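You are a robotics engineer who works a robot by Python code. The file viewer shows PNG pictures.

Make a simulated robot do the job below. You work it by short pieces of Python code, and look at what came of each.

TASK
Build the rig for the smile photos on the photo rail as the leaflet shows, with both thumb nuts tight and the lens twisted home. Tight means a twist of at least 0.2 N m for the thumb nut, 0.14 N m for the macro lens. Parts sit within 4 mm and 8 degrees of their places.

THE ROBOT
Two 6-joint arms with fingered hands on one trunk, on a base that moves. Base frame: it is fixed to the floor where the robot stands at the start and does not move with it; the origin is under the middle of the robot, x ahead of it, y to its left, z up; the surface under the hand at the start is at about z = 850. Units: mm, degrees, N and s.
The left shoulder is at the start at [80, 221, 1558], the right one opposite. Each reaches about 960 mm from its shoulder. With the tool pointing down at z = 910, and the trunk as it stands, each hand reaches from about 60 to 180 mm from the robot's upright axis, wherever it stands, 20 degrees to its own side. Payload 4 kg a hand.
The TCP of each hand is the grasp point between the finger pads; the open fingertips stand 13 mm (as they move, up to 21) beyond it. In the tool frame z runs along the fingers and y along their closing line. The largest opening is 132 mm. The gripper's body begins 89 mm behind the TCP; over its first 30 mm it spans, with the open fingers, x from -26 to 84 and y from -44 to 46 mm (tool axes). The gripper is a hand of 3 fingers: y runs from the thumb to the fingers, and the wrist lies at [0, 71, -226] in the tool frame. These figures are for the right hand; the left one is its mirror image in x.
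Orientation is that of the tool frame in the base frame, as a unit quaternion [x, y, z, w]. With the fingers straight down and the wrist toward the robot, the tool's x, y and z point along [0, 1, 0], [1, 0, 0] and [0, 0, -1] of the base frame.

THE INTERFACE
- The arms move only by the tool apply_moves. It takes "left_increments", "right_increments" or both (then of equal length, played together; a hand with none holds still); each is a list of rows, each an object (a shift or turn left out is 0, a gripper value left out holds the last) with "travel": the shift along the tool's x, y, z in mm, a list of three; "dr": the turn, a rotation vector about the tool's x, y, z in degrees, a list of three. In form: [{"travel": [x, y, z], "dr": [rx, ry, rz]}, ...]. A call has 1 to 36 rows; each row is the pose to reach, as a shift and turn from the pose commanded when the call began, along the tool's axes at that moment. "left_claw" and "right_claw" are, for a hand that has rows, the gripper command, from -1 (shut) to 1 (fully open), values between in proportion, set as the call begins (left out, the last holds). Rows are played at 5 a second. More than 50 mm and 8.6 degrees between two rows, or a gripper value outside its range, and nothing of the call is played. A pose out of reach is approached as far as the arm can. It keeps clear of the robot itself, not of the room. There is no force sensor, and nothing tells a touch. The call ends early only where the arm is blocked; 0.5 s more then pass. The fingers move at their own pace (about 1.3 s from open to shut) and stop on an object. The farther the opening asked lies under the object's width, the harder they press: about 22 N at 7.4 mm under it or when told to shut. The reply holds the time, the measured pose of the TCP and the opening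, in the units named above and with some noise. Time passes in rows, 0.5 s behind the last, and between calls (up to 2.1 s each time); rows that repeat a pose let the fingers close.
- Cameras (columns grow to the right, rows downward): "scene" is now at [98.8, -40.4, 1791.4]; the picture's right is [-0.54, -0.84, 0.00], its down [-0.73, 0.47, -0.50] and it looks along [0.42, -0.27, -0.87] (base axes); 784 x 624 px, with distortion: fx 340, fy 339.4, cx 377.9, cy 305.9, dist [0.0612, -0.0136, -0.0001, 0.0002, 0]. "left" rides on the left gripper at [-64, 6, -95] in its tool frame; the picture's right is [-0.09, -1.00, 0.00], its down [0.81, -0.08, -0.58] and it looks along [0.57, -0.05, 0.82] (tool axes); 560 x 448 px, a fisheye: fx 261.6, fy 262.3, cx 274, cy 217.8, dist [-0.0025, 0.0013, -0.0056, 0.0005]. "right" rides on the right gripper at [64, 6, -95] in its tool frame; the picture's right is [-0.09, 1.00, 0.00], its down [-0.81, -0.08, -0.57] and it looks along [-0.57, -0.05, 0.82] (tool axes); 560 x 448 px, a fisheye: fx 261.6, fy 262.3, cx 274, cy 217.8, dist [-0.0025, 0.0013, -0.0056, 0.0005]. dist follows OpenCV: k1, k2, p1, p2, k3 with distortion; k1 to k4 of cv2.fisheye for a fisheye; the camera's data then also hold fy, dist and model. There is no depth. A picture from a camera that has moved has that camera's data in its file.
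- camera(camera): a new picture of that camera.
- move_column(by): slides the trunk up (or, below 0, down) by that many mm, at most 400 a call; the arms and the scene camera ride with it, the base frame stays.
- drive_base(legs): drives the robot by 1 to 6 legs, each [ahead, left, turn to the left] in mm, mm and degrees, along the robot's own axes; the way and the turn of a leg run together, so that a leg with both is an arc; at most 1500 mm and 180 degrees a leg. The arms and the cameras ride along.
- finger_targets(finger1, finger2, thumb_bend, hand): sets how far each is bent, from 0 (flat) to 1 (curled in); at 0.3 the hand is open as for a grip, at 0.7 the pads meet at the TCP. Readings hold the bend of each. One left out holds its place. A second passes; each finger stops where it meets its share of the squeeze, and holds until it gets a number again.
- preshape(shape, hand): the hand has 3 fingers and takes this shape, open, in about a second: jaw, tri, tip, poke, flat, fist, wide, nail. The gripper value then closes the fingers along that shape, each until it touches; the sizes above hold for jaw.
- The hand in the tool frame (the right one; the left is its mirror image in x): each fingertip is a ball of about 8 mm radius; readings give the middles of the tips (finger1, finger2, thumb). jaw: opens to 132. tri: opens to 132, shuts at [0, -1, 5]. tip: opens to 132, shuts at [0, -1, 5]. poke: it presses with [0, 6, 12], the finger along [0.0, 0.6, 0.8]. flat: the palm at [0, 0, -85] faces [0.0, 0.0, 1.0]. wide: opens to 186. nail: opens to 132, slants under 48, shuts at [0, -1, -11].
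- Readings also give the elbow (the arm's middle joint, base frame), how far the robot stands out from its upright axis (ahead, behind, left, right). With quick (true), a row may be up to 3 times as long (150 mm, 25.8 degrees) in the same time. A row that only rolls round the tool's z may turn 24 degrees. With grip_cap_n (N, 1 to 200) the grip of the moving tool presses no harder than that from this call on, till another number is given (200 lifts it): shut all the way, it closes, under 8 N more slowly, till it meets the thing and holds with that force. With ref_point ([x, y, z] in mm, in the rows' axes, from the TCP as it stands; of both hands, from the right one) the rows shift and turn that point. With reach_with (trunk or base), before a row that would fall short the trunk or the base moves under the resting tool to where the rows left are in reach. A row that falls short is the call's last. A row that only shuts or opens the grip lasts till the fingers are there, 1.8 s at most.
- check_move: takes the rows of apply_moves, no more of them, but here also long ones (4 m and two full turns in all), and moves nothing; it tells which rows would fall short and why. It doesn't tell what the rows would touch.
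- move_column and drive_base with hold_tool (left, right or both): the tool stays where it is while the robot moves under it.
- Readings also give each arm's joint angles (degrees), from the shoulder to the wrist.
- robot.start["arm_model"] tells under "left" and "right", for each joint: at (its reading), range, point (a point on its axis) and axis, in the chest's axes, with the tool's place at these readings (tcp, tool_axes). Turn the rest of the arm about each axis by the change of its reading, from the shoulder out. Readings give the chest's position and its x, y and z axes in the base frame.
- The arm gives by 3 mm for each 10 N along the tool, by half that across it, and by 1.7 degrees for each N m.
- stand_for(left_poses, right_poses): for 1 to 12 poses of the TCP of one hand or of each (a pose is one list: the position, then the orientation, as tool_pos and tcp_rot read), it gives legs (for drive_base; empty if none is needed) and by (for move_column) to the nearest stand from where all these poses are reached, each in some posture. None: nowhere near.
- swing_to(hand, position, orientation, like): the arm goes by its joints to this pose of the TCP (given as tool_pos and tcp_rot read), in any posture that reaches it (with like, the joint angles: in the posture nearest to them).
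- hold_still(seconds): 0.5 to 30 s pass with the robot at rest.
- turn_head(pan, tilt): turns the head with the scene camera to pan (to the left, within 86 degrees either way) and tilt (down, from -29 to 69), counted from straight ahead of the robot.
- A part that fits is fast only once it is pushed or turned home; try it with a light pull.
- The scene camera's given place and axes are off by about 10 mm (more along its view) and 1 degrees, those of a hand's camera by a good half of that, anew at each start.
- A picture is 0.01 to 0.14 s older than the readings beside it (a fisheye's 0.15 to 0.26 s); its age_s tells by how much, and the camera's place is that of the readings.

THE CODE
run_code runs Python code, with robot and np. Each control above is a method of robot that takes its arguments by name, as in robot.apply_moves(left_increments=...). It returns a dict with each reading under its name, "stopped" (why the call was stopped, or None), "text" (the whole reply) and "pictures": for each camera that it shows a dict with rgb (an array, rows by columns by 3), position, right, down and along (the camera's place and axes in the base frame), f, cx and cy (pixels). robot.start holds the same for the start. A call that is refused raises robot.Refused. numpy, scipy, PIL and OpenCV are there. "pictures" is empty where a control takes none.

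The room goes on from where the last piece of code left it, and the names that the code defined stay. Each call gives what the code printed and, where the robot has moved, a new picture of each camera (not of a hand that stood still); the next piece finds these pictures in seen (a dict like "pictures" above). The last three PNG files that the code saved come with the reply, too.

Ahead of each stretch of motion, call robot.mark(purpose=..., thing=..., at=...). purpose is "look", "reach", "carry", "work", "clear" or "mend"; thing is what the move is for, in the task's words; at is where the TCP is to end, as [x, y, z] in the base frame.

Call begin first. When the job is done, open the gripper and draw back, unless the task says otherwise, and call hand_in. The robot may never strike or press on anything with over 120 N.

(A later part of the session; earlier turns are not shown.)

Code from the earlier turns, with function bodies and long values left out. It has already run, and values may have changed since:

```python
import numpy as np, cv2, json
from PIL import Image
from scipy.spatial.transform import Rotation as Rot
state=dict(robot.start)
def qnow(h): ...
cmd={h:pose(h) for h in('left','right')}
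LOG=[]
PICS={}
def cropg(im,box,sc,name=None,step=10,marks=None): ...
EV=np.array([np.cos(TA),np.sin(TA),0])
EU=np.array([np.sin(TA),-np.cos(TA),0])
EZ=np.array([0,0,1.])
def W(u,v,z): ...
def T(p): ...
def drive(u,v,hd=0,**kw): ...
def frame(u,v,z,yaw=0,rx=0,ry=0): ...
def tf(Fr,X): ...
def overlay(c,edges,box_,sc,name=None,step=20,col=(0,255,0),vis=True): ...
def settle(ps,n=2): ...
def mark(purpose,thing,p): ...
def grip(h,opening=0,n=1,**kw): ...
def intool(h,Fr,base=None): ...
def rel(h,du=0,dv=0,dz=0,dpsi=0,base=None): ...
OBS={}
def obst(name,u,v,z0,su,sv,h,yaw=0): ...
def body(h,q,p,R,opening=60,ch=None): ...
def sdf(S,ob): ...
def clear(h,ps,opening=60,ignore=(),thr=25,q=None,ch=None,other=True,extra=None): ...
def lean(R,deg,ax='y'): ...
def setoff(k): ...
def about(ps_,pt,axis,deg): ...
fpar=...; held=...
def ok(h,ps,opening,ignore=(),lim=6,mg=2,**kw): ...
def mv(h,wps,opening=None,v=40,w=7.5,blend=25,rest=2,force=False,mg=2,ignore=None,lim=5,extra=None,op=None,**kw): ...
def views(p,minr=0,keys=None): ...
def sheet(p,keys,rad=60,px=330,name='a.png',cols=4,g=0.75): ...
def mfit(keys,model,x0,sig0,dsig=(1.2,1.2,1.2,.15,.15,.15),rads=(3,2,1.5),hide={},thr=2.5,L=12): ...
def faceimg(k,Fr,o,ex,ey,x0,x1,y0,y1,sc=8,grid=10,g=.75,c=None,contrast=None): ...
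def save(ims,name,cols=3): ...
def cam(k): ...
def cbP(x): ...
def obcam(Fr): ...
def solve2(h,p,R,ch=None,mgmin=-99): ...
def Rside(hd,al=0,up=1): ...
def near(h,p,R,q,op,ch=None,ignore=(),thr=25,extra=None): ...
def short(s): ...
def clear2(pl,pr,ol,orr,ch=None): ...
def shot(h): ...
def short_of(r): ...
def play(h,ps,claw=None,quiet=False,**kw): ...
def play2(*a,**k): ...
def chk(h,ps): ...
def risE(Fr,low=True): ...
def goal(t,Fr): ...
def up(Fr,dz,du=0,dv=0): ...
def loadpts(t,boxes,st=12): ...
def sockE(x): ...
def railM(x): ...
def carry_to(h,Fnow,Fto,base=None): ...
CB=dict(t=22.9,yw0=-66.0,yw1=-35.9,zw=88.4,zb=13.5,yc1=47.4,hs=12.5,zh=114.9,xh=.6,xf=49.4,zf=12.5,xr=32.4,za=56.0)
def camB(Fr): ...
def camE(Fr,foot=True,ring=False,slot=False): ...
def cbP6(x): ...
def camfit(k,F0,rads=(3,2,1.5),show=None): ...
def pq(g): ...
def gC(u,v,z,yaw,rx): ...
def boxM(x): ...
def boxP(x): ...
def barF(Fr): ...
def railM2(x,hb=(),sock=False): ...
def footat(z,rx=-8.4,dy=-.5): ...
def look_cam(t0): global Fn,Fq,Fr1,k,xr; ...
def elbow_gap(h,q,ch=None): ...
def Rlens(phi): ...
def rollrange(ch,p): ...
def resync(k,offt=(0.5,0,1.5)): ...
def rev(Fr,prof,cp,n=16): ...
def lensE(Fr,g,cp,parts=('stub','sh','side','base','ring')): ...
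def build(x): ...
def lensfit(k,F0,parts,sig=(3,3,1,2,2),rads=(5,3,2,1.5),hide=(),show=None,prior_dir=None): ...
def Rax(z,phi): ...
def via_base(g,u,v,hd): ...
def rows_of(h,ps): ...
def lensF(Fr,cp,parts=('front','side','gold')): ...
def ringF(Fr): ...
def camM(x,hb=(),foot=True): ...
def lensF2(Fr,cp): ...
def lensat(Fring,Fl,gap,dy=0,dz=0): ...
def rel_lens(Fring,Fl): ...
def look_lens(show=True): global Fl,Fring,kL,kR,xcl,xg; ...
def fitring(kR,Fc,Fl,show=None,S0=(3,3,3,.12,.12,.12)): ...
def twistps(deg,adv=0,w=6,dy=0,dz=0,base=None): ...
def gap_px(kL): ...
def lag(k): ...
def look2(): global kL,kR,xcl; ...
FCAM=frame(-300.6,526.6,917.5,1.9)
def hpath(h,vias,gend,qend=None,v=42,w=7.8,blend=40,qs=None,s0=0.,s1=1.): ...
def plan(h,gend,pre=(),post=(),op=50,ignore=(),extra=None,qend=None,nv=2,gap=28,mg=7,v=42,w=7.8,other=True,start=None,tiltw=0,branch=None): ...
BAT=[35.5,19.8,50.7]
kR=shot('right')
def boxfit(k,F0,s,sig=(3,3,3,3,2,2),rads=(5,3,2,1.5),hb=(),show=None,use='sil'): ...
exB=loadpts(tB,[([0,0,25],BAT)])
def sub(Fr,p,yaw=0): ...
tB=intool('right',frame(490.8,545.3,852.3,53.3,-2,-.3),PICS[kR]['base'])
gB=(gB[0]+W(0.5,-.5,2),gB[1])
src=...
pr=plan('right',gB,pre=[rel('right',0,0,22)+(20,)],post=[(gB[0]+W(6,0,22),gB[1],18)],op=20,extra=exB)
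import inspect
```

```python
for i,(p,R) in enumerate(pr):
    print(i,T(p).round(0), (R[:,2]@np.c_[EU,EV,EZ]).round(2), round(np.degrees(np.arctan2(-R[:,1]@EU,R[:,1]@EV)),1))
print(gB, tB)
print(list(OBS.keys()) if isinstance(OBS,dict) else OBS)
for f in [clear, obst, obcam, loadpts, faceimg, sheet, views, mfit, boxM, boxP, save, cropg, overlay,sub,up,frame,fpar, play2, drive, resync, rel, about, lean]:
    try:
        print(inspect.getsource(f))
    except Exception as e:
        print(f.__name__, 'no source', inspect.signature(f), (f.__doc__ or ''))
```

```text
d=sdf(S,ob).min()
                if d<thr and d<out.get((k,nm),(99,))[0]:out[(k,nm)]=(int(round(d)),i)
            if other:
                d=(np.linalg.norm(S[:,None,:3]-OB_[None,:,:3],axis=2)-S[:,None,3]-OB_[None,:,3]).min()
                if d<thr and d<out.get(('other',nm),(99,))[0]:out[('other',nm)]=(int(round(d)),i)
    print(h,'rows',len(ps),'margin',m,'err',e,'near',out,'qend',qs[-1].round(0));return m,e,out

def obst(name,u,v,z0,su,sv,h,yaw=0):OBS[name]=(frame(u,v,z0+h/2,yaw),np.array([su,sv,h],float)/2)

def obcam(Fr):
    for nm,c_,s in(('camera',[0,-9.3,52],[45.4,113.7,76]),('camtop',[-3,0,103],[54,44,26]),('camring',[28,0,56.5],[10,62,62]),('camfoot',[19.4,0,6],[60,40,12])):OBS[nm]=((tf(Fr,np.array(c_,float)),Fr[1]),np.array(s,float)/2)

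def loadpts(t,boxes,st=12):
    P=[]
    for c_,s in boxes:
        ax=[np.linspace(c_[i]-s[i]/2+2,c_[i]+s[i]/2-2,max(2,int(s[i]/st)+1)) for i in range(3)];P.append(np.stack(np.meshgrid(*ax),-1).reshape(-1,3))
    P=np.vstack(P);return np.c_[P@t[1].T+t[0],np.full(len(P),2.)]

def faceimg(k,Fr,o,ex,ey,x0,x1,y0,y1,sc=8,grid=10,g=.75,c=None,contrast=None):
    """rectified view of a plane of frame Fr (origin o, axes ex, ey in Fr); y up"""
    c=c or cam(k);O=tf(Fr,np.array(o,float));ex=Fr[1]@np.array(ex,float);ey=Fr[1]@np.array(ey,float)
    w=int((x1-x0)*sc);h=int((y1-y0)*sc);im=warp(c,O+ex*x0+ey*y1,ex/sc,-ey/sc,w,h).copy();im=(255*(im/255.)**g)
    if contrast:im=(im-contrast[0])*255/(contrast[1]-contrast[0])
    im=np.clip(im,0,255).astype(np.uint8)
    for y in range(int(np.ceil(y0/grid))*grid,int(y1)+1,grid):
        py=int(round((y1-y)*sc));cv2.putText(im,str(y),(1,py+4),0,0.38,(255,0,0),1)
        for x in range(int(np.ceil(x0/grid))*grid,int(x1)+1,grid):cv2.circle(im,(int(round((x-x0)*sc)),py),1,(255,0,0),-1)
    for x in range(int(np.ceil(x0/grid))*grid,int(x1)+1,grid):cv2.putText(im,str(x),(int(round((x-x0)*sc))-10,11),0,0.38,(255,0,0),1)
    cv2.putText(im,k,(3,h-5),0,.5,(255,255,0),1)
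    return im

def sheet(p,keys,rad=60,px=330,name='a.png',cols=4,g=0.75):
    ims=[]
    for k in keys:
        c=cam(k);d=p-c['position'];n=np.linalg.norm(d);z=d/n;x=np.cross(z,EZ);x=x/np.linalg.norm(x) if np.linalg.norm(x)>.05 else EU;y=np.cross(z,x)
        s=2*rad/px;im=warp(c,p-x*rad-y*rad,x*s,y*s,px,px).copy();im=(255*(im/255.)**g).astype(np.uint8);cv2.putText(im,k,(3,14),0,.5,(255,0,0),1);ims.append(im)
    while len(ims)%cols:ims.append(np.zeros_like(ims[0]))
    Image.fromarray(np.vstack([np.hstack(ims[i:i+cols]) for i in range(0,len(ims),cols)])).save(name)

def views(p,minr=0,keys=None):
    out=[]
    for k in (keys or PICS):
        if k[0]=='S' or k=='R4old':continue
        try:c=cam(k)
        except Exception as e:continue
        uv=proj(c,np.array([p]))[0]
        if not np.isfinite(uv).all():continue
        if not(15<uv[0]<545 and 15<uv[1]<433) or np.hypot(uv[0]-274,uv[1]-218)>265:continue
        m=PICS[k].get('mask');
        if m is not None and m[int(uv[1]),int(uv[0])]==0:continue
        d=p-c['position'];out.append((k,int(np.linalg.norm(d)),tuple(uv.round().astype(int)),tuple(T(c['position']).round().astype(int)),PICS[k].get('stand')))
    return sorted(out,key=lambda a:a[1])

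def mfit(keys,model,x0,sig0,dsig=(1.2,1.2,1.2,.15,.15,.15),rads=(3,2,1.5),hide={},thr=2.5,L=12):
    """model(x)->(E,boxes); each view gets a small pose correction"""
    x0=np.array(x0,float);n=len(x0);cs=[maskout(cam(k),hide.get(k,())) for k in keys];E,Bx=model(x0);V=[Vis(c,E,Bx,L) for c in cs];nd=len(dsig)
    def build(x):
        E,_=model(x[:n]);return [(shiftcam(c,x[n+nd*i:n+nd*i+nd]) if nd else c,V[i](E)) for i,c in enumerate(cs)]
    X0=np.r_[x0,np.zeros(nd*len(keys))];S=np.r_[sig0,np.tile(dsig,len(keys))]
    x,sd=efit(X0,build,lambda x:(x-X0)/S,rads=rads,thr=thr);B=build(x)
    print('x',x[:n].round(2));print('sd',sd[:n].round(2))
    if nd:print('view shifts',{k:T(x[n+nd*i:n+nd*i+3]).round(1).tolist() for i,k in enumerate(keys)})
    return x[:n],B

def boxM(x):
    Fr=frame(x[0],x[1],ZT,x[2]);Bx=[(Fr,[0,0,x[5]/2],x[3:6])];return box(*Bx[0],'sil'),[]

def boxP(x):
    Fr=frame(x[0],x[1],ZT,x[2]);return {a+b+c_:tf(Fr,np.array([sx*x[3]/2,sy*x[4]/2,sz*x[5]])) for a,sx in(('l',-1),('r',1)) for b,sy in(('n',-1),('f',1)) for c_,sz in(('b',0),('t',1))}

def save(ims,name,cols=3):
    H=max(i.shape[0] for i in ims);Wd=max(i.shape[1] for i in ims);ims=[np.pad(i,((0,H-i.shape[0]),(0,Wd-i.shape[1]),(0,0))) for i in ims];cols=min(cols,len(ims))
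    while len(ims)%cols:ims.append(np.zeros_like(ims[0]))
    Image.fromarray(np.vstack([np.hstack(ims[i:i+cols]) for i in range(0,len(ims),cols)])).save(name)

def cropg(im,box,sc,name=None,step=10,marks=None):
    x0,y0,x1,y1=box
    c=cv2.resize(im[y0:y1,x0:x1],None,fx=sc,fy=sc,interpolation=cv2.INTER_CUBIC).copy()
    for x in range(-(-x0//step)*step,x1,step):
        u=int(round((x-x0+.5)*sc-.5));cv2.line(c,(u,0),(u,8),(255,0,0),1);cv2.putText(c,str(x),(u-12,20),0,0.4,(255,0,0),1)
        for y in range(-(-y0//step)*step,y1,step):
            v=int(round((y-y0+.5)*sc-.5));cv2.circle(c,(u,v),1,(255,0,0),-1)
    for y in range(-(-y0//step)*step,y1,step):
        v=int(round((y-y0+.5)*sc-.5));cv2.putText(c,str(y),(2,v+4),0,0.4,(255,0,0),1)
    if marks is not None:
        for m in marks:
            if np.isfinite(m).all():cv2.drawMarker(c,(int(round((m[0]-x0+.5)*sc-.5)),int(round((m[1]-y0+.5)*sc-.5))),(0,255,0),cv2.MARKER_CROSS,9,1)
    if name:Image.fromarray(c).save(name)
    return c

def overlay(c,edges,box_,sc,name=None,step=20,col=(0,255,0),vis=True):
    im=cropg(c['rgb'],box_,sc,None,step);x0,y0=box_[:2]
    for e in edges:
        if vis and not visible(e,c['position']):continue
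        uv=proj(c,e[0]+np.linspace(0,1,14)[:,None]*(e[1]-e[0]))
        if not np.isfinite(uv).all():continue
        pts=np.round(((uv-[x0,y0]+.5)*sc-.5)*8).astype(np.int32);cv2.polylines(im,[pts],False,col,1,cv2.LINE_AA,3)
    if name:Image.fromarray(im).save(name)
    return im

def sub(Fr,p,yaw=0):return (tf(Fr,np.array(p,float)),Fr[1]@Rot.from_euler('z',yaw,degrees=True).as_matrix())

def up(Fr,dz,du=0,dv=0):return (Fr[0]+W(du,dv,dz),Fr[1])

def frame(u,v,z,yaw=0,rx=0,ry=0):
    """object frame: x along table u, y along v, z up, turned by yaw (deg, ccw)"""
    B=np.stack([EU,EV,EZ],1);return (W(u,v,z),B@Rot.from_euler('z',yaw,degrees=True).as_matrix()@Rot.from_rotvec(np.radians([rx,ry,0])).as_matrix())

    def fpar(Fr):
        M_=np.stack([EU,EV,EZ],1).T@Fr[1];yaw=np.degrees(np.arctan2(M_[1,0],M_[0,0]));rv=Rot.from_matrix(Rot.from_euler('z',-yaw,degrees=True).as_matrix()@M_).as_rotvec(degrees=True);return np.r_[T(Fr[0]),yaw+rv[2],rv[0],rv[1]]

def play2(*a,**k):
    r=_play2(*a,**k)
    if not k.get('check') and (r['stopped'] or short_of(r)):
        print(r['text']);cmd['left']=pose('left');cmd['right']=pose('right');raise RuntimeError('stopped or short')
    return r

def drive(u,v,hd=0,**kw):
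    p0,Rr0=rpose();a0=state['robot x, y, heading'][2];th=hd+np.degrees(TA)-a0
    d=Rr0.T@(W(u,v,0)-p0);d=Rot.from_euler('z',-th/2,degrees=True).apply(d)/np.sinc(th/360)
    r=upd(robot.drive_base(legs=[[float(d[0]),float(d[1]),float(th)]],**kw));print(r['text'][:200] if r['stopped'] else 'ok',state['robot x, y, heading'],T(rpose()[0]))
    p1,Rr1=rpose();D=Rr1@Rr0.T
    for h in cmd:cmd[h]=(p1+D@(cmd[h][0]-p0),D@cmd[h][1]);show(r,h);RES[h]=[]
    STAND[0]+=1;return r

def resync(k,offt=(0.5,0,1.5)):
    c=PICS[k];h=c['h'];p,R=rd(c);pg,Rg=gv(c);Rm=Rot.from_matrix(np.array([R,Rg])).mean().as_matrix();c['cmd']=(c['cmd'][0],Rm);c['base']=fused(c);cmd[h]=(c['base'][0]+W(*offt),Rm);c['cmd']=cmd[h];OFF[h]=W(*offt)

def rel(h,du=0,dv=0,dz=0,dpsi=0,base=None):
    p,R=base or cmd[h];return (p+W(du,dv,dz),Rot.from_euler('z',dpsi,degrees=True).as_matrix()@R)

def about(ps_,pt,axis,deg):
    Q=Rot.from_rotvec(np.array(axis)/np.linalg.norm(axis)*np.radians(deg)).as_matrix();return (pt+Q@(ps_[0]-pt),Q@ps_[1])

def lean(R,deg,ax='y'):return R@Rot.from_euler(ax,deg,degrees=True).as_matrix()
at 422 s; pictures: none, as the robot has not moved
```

```python
def psi_of(R): return round(np.degrees(np.arctan2(-R[:,1]@EU,R[:,1]@EV)),1)
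def pp(ps,st=1):
    for i,(p,R) in list(enumerate(ps))[::st]:
        print(i,T(p).round(0), (R[:,2]@np.c_[EU,EV,EZ]).round(2), psi_of(R))
pp(pr)
print(T(gB[0]), tB)
print({k:(T(v[0][0]).round(0).tolist(),(2*v[1]).round(0).tolist()) for k,v in OBS.items()})
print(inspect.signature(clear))
print(CB)
print([k for k in PICS][-12:])
```

```text
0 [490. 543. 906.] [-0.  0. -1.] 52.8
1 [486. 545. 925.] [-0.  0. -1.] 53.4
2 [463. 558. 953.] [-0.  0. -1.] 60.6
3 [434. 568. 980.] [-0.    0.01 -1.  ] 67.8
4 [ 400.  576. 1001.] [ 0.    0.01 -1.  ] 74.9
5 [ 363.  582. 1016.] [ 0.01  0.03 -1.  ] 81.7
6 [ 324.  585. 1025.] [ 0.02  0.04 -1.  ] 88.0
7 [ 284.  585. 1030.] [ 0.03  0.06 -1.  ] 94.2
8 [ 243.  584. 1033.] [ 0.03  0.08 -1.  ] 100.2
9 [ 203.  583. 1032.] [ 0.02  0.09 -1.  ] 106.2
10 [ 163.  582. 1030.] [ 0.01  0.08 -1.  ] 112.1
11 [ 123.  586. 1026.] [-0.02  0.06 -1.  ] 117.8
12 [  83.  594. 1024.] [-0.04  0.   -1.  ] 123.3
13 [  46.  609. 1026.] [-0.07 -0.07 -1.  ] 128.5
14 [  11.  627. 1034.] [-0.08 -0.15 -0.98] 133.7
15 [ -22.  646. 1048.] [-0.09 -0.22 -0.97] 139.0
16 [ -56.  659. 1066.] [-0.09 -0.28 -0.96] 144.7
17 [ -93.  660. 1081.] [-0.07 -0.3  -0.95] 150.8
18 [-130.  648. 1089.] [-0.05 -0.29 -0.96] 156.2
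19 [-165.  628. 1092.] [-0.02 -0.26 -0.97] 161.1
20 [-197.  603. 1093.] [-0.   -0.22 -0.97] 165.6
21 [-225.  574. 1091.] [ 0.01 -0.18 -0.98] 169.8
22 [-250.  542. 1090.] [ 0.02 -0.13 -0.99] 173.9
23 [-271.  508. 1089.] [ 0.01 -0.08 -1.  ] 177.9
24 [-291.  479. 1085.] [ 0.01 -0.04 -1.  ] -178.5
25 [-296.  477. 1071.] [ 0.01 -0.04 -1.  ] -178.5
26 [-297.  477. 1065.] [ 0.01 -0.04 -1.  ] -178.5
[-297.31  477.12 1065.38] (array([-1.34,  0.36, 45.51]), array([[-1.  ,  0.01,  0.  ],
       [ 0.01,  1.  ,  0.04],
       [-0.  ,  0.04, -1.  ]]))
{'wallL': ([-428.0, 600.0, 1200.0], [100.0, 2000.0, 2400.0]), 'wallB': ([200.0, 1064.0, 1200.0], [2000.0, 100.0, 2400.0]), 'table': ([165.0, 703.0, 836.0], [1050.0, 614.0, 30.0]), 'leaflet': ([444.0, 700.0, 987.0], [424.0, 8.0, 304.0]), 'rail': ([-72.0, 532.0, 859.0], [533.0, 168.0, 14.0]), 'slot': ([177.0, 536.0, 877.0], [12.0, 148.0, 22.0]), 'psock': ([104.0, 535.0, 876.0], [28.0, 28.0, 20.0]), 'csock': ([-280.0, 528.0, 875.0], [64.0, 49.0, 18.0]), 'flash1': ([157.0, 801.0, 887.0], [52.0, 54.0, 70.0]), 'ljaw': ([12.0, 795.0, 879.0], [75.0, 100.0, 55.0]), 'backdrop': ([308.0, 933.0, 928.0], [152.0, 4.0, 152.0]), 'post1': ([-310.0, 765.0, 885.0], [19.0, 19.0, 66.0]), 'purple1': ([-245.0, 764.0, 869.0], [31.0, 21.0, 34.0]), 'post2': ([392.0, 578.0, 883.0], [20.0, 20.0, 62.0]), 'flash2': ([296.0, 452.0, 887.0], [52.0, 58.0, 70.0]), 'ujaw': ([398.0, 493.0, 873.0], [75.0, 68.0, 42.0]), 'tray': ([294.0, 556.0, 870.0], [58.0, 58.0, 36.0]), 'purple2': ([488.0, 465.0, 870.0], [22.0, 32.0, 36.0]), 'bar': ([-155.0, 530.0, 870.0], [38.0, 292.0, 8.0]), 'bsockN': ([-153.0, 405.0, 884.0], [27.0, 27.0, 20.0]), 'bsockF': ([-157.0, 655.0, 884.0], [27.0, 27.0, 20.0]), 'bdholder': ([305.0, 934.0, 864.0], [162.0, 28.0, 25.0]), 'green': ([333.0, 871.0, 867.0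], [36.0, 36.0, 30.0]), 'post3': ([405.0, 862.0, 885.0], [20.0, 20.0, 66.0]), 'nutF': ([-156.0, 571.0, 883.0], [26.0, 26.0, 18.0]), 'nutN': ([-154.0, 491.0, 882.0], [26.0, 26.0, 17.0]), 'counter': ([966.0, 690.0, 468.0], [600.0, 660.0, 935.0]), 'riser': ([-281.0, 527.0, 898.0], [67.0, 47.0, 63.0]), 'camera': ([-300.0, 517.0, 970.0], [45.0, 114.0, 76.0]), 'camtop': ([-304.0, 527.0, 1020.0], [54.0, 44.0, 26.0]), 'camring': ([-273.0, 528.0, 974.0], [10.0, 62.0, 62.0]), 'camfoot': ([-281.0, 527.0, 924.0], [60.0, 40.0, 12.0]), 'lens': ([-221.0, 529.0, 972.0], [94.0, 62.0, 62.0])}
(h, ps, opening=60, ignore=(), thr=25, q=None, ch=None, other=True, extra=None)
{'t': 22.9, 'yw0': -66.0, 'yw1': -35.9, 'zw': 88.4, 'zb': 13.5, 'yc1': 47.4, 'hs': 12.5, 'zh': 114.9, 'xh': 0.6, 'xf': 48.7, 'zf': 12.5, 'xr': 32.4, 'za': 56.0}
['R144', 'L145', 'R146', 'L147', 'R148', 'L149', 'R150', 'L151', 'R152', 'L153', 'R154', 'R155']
at 422 s; pictures: none, as the robot has not moved
```

```python
p0,R0=cmd['right']
pre=[(p0+W(0,0,8),R0,8),(p0+W(0,0,28),R0,20)]
post=[(gB[0]+W(0,0,26),gB[1],20)]
try:
    pr2=plan('right',gB,pre=pre,post=post,op=18,extra=exB,hint=[W(250,580,1050),W(0,580,1075),W(-200,520,1100)])
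    if isinstance(pr2,tuple): print(type(pr2),len(pr2))
    pp(pr2)
    print(ok('right',pr2,18,extra=exB,ignore=('table',)))
except Exception as e:
    import traceback;traceback.print_exc()
print(ok('right',pr,18,extra=exB,ignore=('table',)))
```

```text
plan 5s 28 [(490, 543, 903), (457, 559, 958), (357, 580, 1023), (240, 577, 1055), (119, 576, 1062), (10, 625, 1076), (-95, 658, 1114), (-200, 599, 1112), (-277, 506, 1096), (-297, 477, 1065)]
0 [490. 543. 903.] [-0.  0. -1.] 52.8
1 [490. 543. 913.] [-0.  0. -1.] 52.8
2 [484. 546. 933.] [-0.  0. -1.] 53.8
3 [457. 559. 958.] [-0.01  0.02 -1.  ] 60.1
4 [426. 570. 983.] [-0.02  0.03 -1.  ] 66.6
5 [ 393.  577. 1005.] [-0.02  0.05 -1.  ] 73.3
6 [ 357.  580. 1023.] [-0.02  0.06 -1.  ] 80.0
7 [ 319.  581. 1037.] [-0.01  0.08 -1.  ] 86.7
8 [ 280.  580. 1047.] [ 0.01  0.11 -0.99] 93.3
9 [ 240.  577. 1055.] [ 0.02  0.14 -0.99] 99.9
10 [ 200.  574. 1060.] [ 0.02  0.16 -0.99] 106.6
11 [ 159.  572. 1062.] [ 0.01  0.18 -0.98] 113.2
12 [ 119.  576. 1062.] [-0.02  0.17 -0.99] 119.6
13 [  80.  586. 1063.] [-0.05  0.12 -0.99] 125.6
14 [  43.  603. 1067.] [-0.08  0.05 -1.  ] 131.2
15 [  10.  625. 1076.] [-0.1  -0.03 -0.99] 136.6
16 [ -22.  646. 1090.] [-0.11 -0.1  -0.99] 142.3
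17 [ -56.  659. 1105.] [-0.11 -0.15 -0.98] 148.2
18 [ -95.  658. 1114.] [-0.1  -0.17 -0.98] 154.0
19 [-133.  645. 1117.] [-0.08 -0.18 -0.98] 159.0
20 [-168.  624. 1115.] [-0.05 -0.16 -0.99] 163.1
21 [-200.  599. 1112.] [-0.03 -0.15 -0.99] 167.1
22 [-229.  571. 1107.] [-0.02 -0.12 -0.99] 170.8
23 [-254.  539. 1102.] [-0.01 -0.09 -1.  ] 174.5
24 [-277.  506. 1096.] [ 0.   -0.06 -1.  ] 178.2
25 [-296.  479. 1089.] [ 0.01 -0.04 -1.  ] -178.5
26 [-297.  477. 1072.] [ 0.01 -0.04 -1.  ] -178.5
27 [-297.  477. 1065.] [ 0.01 -0.04 -1.  ] -178.5
right rows 28 margin 7.0 err 0.0 near {('camtop', 'load'): (17, 24), ('camera', 'load'): (12, 27), ('camring', 'load'): (20, 27)} qend [ -71.   31.    0.   78.  -36.  -94. -117.]
True
right rows 27 margin 6.9 err 0.0 near {('camtop', 'load'): (9, 23), ('camera', 'load'): (12, 26), ('camring', 'load'): (20, 26)} qend [ -71.   31.    0.   78.  -36.  -94. -117.]
True
at 422 s; pictures: none, as the robot has not moved
```

```python
chk('right',pr2)
mark('carry','camera battery',gB[0]+W(0,0,-35))
r=play('right',settle(pr2,2))
print(state['right_gripper_width'])
k=shot('right')
```

```text
every row is in reach
right fingertips at the last pose, as now bent (base frame): [[527.0, 122.0, 1058.0], [535.0, 145.0, 1058.0], [562.0, 124.0, 1058.0]]
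right t 428.6 pos [ 549.2  129.2 1065.5] d_cmd [1.95 0.55 0.12] rot_err [-0.14  0.01 -0.16] w 13.9 stopped None q [ -71.7   30.5    0.    78.6  -35.9  -94.2 -116.3]
13.9
R156
at 429 s; pictures: scene, right
```

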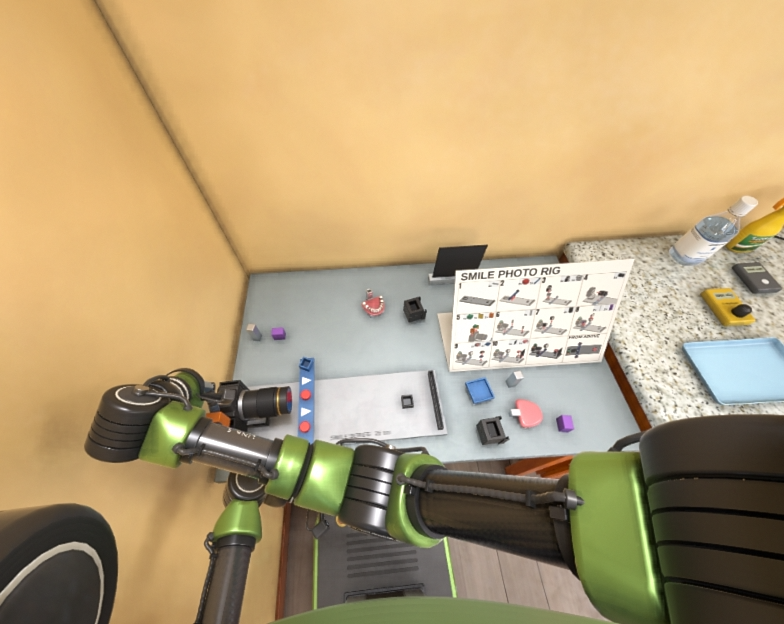

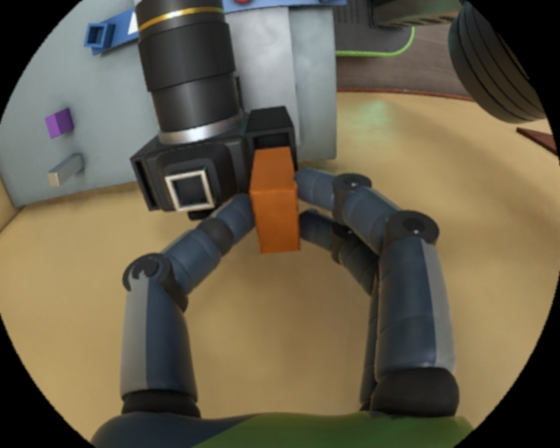

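```python
k='R156'
FB,tB2=boxfit(k,held(k,tB),BAT,show='a.png')
FC,_=camfit(k,FCAM,show='b.png')
print(fpar(FC), FC[1].T@(FB[0]-FC[0]))
print([l[:0] for l in LOG[-1:]], state['right_fingertips'])
cropg(cam(k)['rgb'],(200,80,340,260),6,'c.png');
```

```text
n,med px [(61, 0.11)]
x [ 0.07  0.21  0.27 -0.52  1.33 -0.75]
sd [0.14 0.17 0.33 0.27 0.22 0.4 ]
pose [-300.39  476.7  1019.62 -178.7     1.3    -0.69] in hand [-1.42  0.58 45.25]
n,med px [(56, 0.08)]
x [-299.15  528.05  919.64    1.88    0.19    0.71]
sd [0.42 0.43 0.59 0.41 0.27 0.29]
in hand [  0.54 -54.16 143.4 ] [ 11.06  16.95 -89.57]
[-299.15  528.05  919.64    1.88    0.19    0.71] [ -4.16 -50.95 100.11]
[''] [[12.5, 17.1, 4.8], [-11.8, 17.3, 4.8], [0.7, -14.8, 4.9]]
at 429 s; pictures: a.png, b.png, c.png
```

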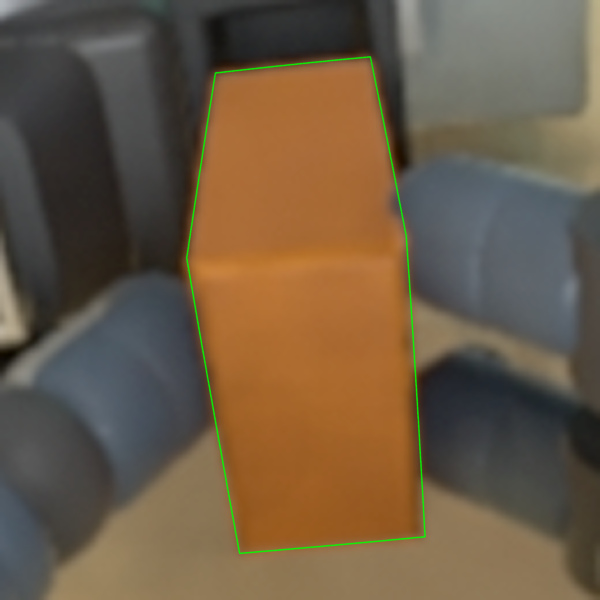

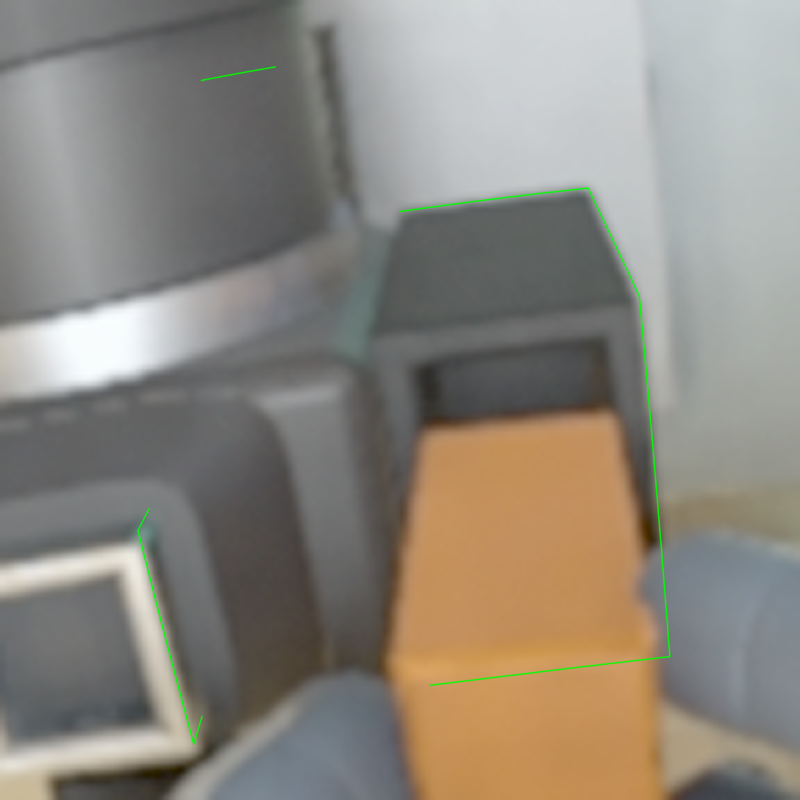

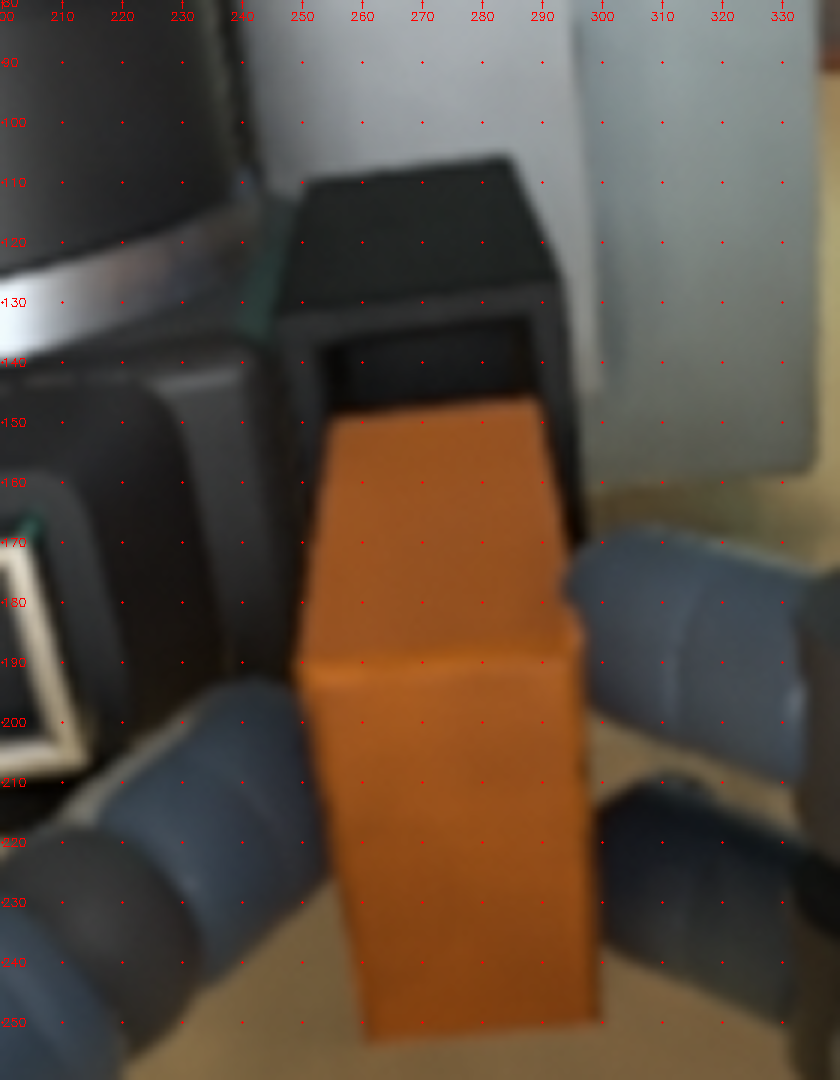

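```python
im1=faceimg(k,FC,[0,0,88.4],[0,-1,0],[1,0,0],25,75,-30,30,sc=12,grid=5,g=.45)
zb=(FC[1].T@(FB[0]-FC[0]))[2]
im2=faceimg(k,FC,[0,0,zb],[0,-1,0],[1,0,0],25,75,-30,30,sc=12,grid=5,g=.6)
save([im1,im2],'a.png')
print(fpar(FB), fpar(FC))
```

```text
[-300.39  476.7  1019.62 -178.7     1.3    -0.69] [-299.15  528.05  919.64    1.88    0.19    0.71]
at 429 s; pictures: a.png
```

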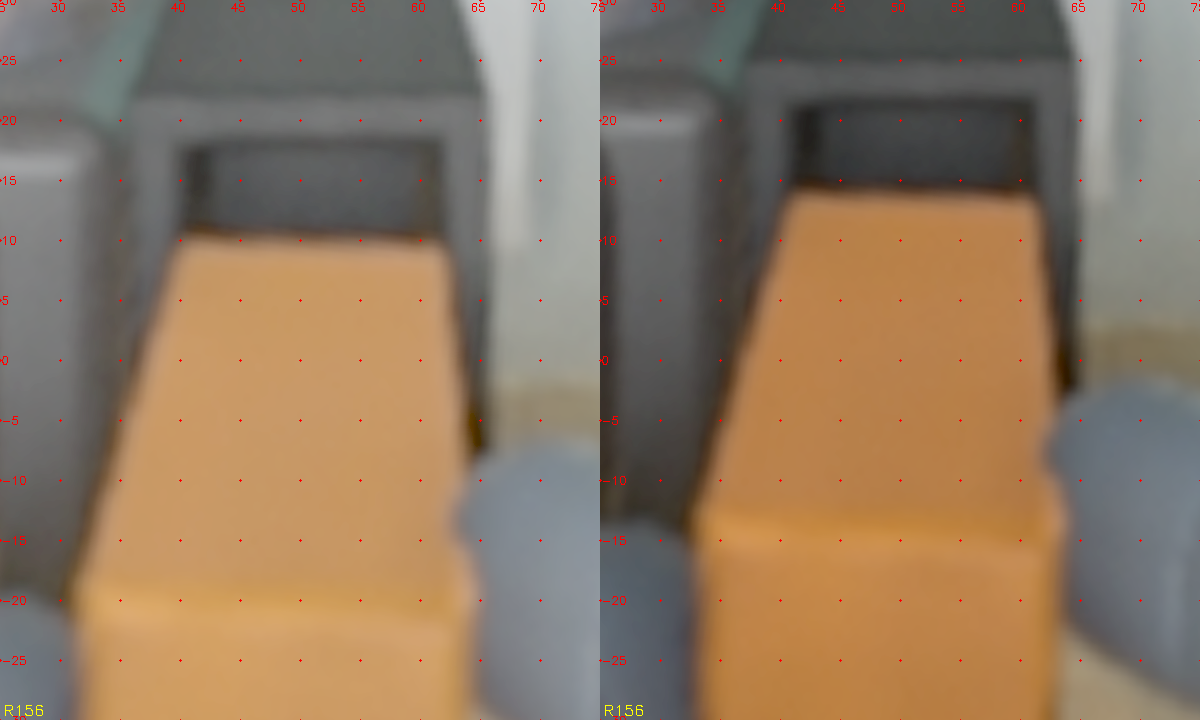

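```python
Ft=sub(FC,[0,-51.05,88.4+3],180)
g1=carry_to('right',FB,Ft)
print(T(g1[0])-T(cmd['right'][0]))
p,R=cmd['right']
mv('right',[(g1[0]+W(0,0,5),g1[1]),g1],v=6,blend=2,rest=2)
k=shot('right')
FB,tB2=boxfit(k,held(k,tB2),BAT)
FC2,_=camfit(k,FC)
print(fpar(FC2), FC2[1].T@(FB[0]-FC2[0]))
im1=faceimg(k,FC2,[0,0,88.4],[0,-1,0],[1,0,0],25,75,-30,30,sc=12,grid=5,g=.45);save([im1],'a.png')
```

```text
[ 4.1  -1.11 -8.76]
right t 429.9 T [-294.14  475.39 1055.  ] d [-0.94 -0.62 -1.61] w 13.9 mg 21.1
R157
n,med px [(59, 0.11)]
x [ 0.06 -0.05  0.65 -0.16 -0.23 -1.01]
sd [0.15 0.21 0.47 0.33 0.32 0.51]
pose [-295.91  474.35 1010.28 -178.26   -0.42   -1.83] in hand [-1.47  0.53 44.6 ]
n,med px [(41, 0.05)]
x [-300.2   526.84  918.5     1.89    0.2     0.43]
sd [0.57 0.44 0.57 0.6  0.25 0.29]
in hand [ -4.22 -52.87 135.91] [  9.49  16.13 -89.22]
[-300.2   526.84  918.5     1.89    0.2     0.43] [  1.87 -52.29  91.97]
at 430 s; pictures: scene, right, a.png
```

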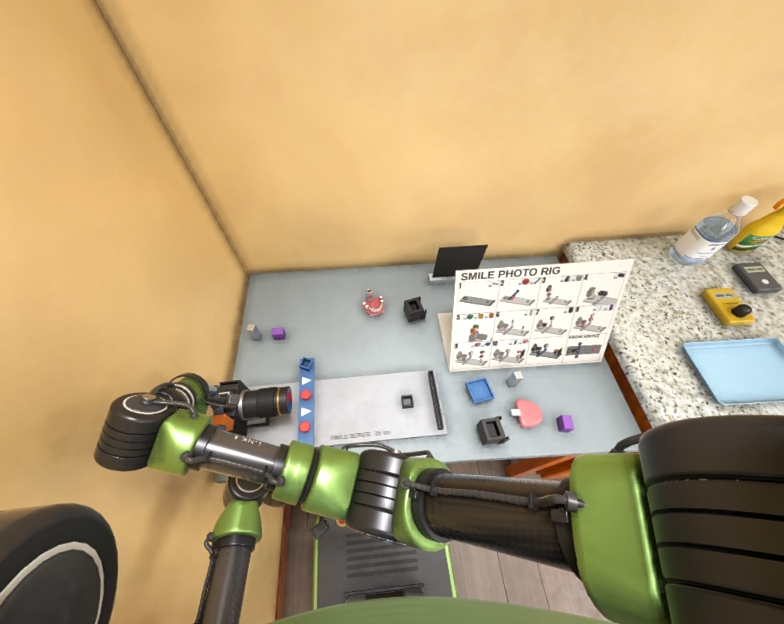

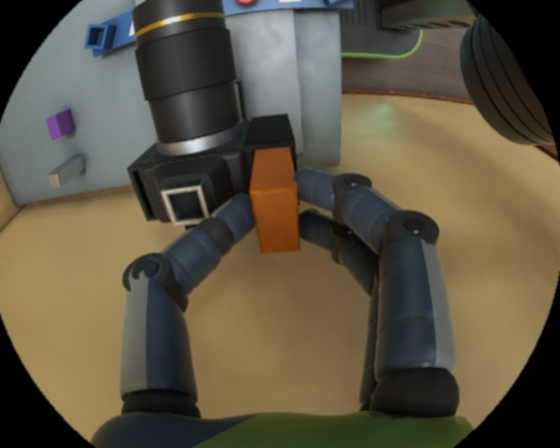

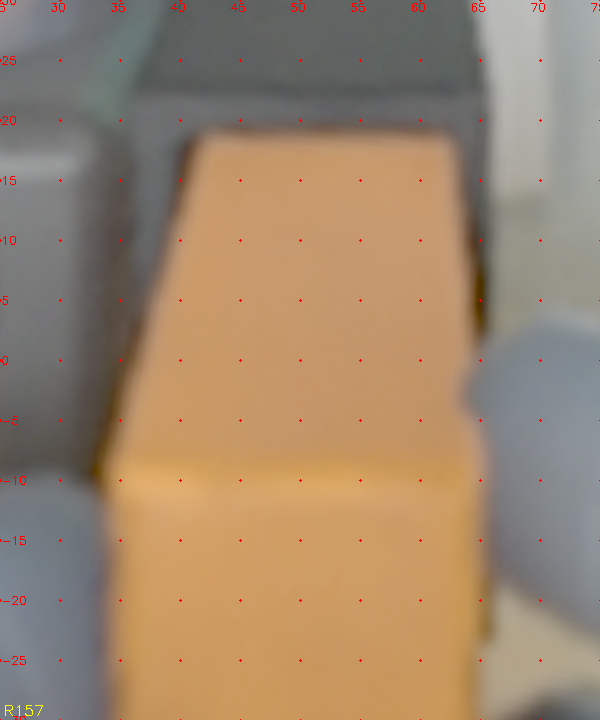

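```python
for nm in ['hand_spheres','spheres','handS','hsph','armS']:
    if nm in globals(): print(nm)
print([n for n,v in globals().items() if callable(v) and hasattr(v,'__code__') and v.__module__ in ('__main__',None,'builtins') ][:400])
```

```text
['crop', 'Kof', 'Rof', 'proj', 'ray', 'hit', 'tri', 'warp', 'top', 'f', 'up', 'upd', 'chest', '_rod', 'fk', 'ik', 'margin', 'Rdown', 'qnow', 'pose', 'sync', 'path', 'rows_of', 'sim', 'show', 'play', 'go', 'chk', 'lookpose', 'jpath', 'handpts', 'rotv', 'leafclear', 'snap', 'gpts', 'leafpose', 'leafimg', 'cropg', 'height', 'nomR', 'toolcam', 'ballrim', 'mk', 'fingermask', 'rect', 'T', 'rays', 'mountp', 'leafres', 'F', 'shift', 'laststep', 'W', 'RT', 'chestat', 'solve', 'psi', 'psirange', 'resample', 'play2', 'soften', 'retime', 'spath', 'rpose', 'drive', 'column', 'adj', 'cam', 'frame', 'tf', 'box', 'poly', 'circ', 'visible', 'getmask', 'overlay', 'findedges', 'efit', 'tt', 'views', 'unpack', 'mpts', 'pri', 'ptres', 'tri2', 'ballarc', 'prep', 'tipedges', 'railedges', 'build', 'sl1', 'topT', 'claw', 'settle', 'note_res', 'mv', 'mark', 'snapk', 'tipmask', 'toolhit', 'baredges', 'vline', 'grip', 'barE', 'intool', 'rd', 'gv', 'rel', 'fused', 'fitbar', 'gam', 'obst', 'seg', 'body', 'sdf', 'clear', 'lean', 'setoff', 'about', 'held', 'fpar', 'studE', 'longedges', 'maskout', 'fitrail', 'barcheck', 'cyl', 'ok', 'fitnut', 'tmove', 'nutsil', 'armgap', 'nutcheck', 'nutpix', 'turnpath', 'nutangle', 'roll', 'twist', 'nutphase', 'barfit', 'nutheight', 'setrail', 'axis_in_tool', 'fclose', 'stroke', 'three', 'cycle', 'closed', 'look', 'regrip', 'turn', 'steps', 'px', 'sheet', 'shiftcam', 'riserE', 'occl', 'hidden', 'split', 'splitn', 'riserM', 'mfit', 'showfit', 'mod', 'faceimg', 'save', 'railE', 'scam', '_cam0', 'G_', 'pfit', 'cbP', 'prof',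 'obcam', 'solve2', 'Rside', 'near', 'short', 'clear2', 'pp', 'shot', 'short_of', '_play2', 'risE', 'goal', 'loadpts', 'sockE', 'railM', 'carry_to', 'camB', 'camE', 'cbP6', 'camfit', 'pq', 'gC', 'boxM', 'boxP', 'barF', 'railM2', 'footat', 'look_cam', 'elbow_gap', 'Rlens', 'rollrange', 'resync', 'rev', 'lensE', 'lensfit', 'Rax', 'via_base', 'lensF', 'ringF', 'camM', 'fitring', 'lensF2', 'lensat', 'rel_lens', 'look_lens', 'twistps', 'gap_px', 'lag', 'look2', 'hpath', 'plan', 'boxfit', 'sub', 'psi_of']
at 430 s; pictures: none, as the robot has not moved
```

```python
FCm=frame(-300.2,526.9,918.3,1.9)
def camobs(Fr):
    for nm in('camera','camtop'):OBS.pop(nm,None)
    for nm,c_,s in(('camera',[0,-9.3,50.9],[45.8,113.7,75]),('cammain',[0,0,53],[45.8,71.8,80]),('camtop',[-2,0,101],[46,40,16]),('shoe',[0.6,0,110],[25,25,9.8])):OBS[nm]=((tf(Fr,np.array(c_,float)),Fr[1]),np.array(s,float)/2)
camobs(FCm)
for zt in(124,120,117,114,111):
    g=goal(tB2,sub(FCm,[0,-51.05,zt-45],180))
    for op in(16,26):
        S=body('right',qnow('right'),*g,op)[2]
        print(zt,op,{n:round(float(sdf(S,OBS[n]).min()),1) for n in('camera','cammain','camtop','shoe')})
```

```text
124 16 {'camera': 22.0, 'cammain': 17.4, 'camtop': 8.7, 'shoe': 7.4}
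124 26 {'camera': 21.9, 'cammain': 17.3, 'camtop': 4.8, 'shoe': 4.8}
120 16 {'camera': 18.0, 'cammain': 13.4, 'camtop': 4.9, 'shoe': 5.0}
120 26 {'camera': 17.9, 'cammain': 13.3, 'camtop': 2.3, 'shoe': 1.8}
117 16 {'camera': 15.0, 'cammain': 10.4, 'camtop': 2.1, 'shoe': 2.3}
117 26 {'camera': 14.9, 'cammain': 10.3, 'camtop': 1.1, 'shoe': 0.1}
114 16 {'camera': 12.0, 'cammain': 7.4, 'camtop': -0.6, 'shoe': -0.6}
114 26 {'camera': 11.9, 'cammain': 7.3, 'camtop': -1.9, 'shoe': -0.9}
111 16 {'camera': 9.0, 'cammain': 4.4, 'camtop': -2.9, 'shoe': -3.5}
111 26 {'camera': 8.9, 'cammain': 4.3, 'camtop': -4.9, 'shoe': -3.9}
at 430 s; pictures: none, as the robot has not moved
```

```python
FBx=(FB[0],FC2[1]@Rot.from_euler('z',180,degrees=True).as_matrix())
d=FC2[1]@np.array([-1.6,1.1,0]);p,R=cmd['right']
zt=(FC2[1].T@(PICS[k]['base'][0]-FC2[0]))[2];print(zt)
ps=[(p+d+W(0,0,-1),R),(p+d+W(0,0,-3),R),(p+d+W(0,0,-6),R),(p+d+W(0,0,-10),R),(p+d+W(0,0,-14),R),(p+d+W(0,0,119-zt),R)]
play('right',settle(ps,2))
k=shot('right')
FB,tB3=boxfit(k,held(k,tB2),BAT)
FC3,_=camfit(k,FC2)
print(fpar(FC3), FC3[1].T@(FB[0]-FC3[0]))
```

```text
136.57579040899313
right t 431.6 pos [ 547.2  126.2 1038.1] d_cmd [ 0.79 -0.13 -0.95] rot_err [ 0.23 -0.02 -0.16] w 13.9 stopped None q [ -72.1   28.2    0.    77.4  -37.   -90.6 -114.4]
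R158
n,med px [(53, 0.12)]
x [ 2.62  0.74 -1.29  0.88  1.1  -1.65]
sd [0.23 0.29 0.42 0.33 0.37 0.48]
pose [-299.51  476.05  992.35 -177.4     0.66   -3.58] in hand [-4.14  1.24 45.8 ]
n,med px [(33, 0.04)]
x [-300.4   527.19  918.65    2.07    0.19   -0.54]
sd [0.7  0.39 0.57 0.72 0.21 0.34]
in hand [ -3.39 -50.56 119.04] [  8.71  16.97 -89.55]
[-300.4   527.19  918.65    2.07    0.19   -0.54] [ -0.27 -50.89  73.88]
at 432 s; pictures: scene, right
```

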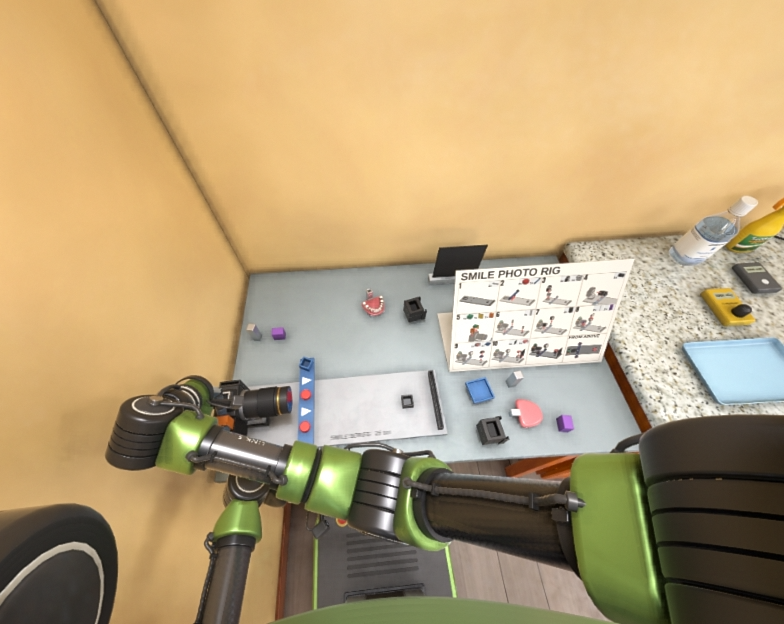

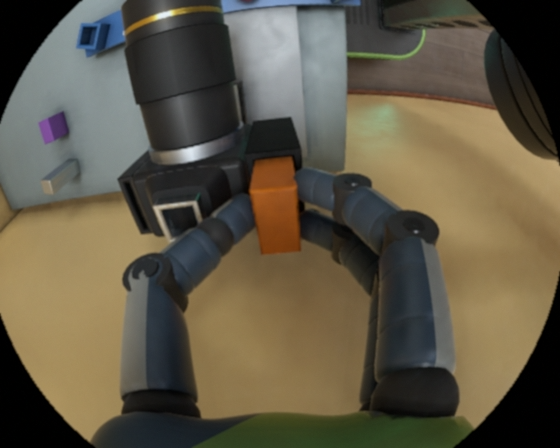

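```python
mark('clear','camera battery',cmd['right'][0]+W(0,0,30))
grip('right',25,3)
k=shot('right')
im1=faceimg(k,FC3,[17.75,0,0],[0,-1,0],[0,0,1],25,75,60,135,sc=10,grid=5,g=.6);save([im1],'a.png')
```

```text
right t 433.0 pos [ 547.7  125.  1038. ] d_cmd [ 1.29 -1.33 -1.05] rot_err [ 0.23 -0.02 -0.16] w 25.2 stopped None q [ -72.1   28.3    0.    77.4  -37.1  -90.6 -114.4]
   T [-294.    478.71 1038.  ] tips [[12.1, 21.3, 5.5], [-11.9, 20.9, 5.1], [0.2, -21.8, 3.6]]
R159
at 433 s; pictures: scene, right, a.png
```

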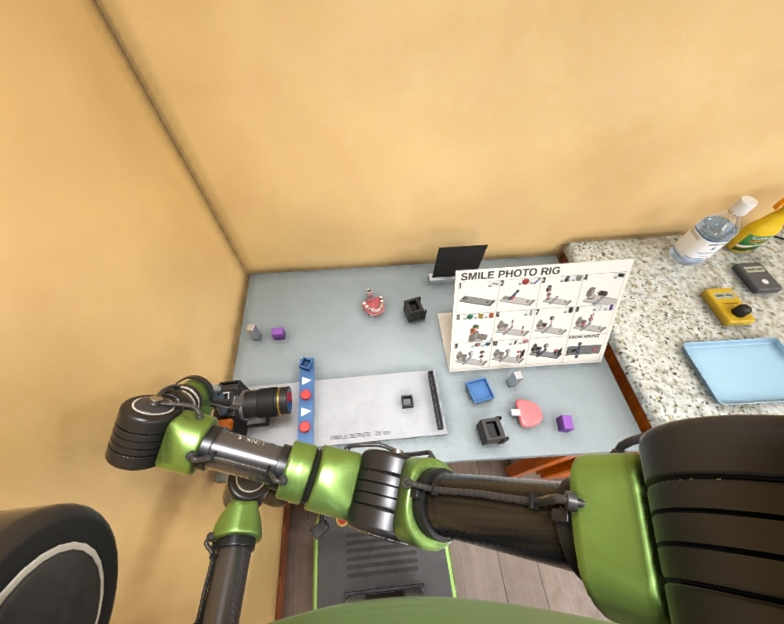

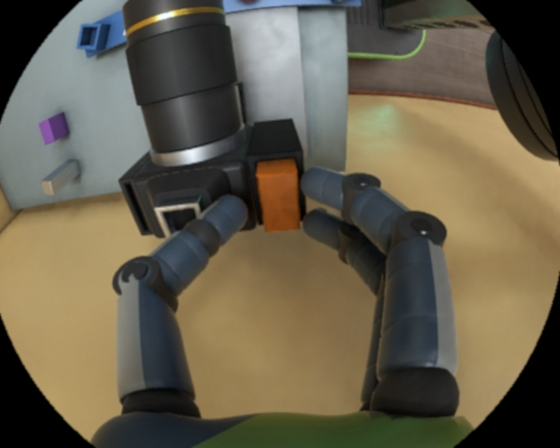

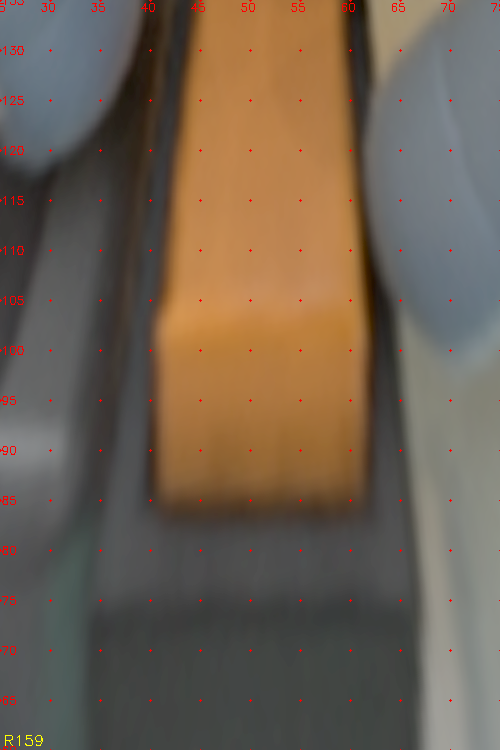

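```python
FCAM=frame(-300.3,527.0,918.3,1.95);camobs(FCAM)
OBS['battery']=((tf(FCAM,np.array([0,-51,96.])),FCAM[1]),np.array([35.5,19.8,16.])/2)
print(views(W(620,897,890)))
print(views(W(520,897,900)))
print(views(W(333,871,870)))
Image.fromarray(cv2.resize(cam('R0')['rgb'],None,fx=2,fy=2,interpolation=cv2.INTER_CUBIC)).save('a.png')
```

```text
(c, i0, i1, j0, j1, sc, name)
[('R2', 390, (np.int64(219), np.int64(140)), (np.int64(547), np.int64(568), np.int64(1087)), 0), ('R3', 393, (np.int64(217), np.int64(307)), (np.int64(542), np.int64(543), np.int64(1044)), 0), ('R155', 453, (np.int64(368), np.int64(394)), (np.int64(443), np.int64(494), np.int64(998)), 4), ('R154', 467, (np.int64(361), np.int64(366)), (np.int64(445), np.int64(494), np.int64(1050)), 4), ('R1', 476, (np.int64(130), np.int64(169)), (np.int64(346), np.int64(550), np.int64(1067)), 0), ('L123', 544, (np.int64(503), np.int64(224)), (np.int64(374), np.int64(500), np.int64(1169)), 3), ('L130', 873, (np.int64(351), np.int64(179)), (np.int64(-128), np.int64(504), np.int64(1110)), 4), ('L133', 873, (np.int64(351), np.int64(180)), (np.int64(-128), np.int64(503), np.int64(1110)), 4)]
[('R2', 379, (np.int64(288), np.int64(145)), (np.int64(547), np.int64(568), np.int64(1087)), 0), ('R3', 382, (np.int64(286), np.int64(315)), (np.int64(542), np.int64(543), np.int64(1044)), 0), ('R1', 422, (np.int64(180), np.int64(169)), (np.int64(346), np.int64(550), np.int64(1067)), 0), ('L123', 501, (np.int64(524), np.int64(178)), (np.int64(374), np.int64(500), np.int64(1169)), 3), ('L130', 786, (np.int64(356), np.int64(194)), (np.int64(-128), np.int64(504), np.int64(1110)), 4), ('R89', 806, (np.int64(85), np.int64(397)), (np.int64(-181), np.int64(508), np.int64(987)), 1)]
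[('R11', 170, (np.int64(62), np.int64(220)), (np.int64(210), np.int64(802), np.int64(966)), 1), ('R10', 189, (np.int64(89), np.int64(196)), (np.int64(210), np.int64(801), np.int64(996)), 1), ('R9', 239, (np.int64(123), np.int64(72)), (np.int64(224), np.int64(813), np.int64(1075)), 1), ('R12', 244, (np.int64(134), np.int64(151)), (np.int64(210), np.int64(803), np.int64(1070)), 1), ('R4', 376, (np.int64(278), np.int64(282)), (np.int64(343), np.int64(543), np.int64(1055)), 0), ('R1', 377, (np.int64(300), np.int64(135)), (np.int64(346), np.int64(550), np.int64(1067)), 0), ('R155', 413, (np.int64(528), np.int64(284)), (np.int64(443), np.int64(494), np.int64(998)), 4), ('R2', 429, (np.int64(408), np.int64(126)), (np.int64(547), np.int64(568), np.int64(1087)), 0), ('R154', 432, (np.int64(509), np.int64(259)), (np.int64(445), np.int64(494), np.int64(1050)), 4), ('R6', 434, (np.int64(87), np.int64(241)), (np.int64(252), np.int64(522), np.int64(1117)), 1), ('L3', 450, (np.int64(224), np.int64(384)), (np.int64(-94), np.int64(923), np.int64(1004)), 1), ('R0', 487, (np.int64(364), np.int64(362)), (np.int64(-49), np.int64(624), np.int64(1043)), 0), ('L128', 608, (np.int64(242), np.int64(243)), (np.int64(-91), np.int64(519), np.int64(1127)), 4), ('R78', 673, (np.int64(491), np.int64(360)), (np.int64(-219), np.int64(505), np.int64(990)), 1), ('R79', 673, (np.int64(491), np.int64(361)), (np.int64(-221), np.int64(505), np.int64(987)), 1), ('R77', 676, (np.int64(490), np.int64(361)), (np.int64(-222), np.int64(504), np.int64(990)), 1), ('L120', 794, (np.int64(24), np.int64(228)), (np.int64(-295), np.int64(436), np.int64(1090)), 2), ('L119', 798, (np.int64(25), np.int64(227)), (np.int64(-295), np.int64(433), np.int64(1098)), 2), ('L122', 798, (np.int64(26), np.int64(233)), (np.int64(-293), np.int64(423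), np.int64(1082)), 2), ('L116', 800, (np.int64(26), np.int64(227)), (np.int64(-298), np.int64(433), np.int64(1094)), 2), ('L121', 800, (np.int64(26), np.int64(231)), (np.int64(-295), np.int64(423), np.int64(1082)), 2), ('L115', 803, (np.int64(30), np.int64(230)), (np.int64(-295), np.int64(427), np.int64(1104)), 2)]
at 433 s; pictures: a.png
```

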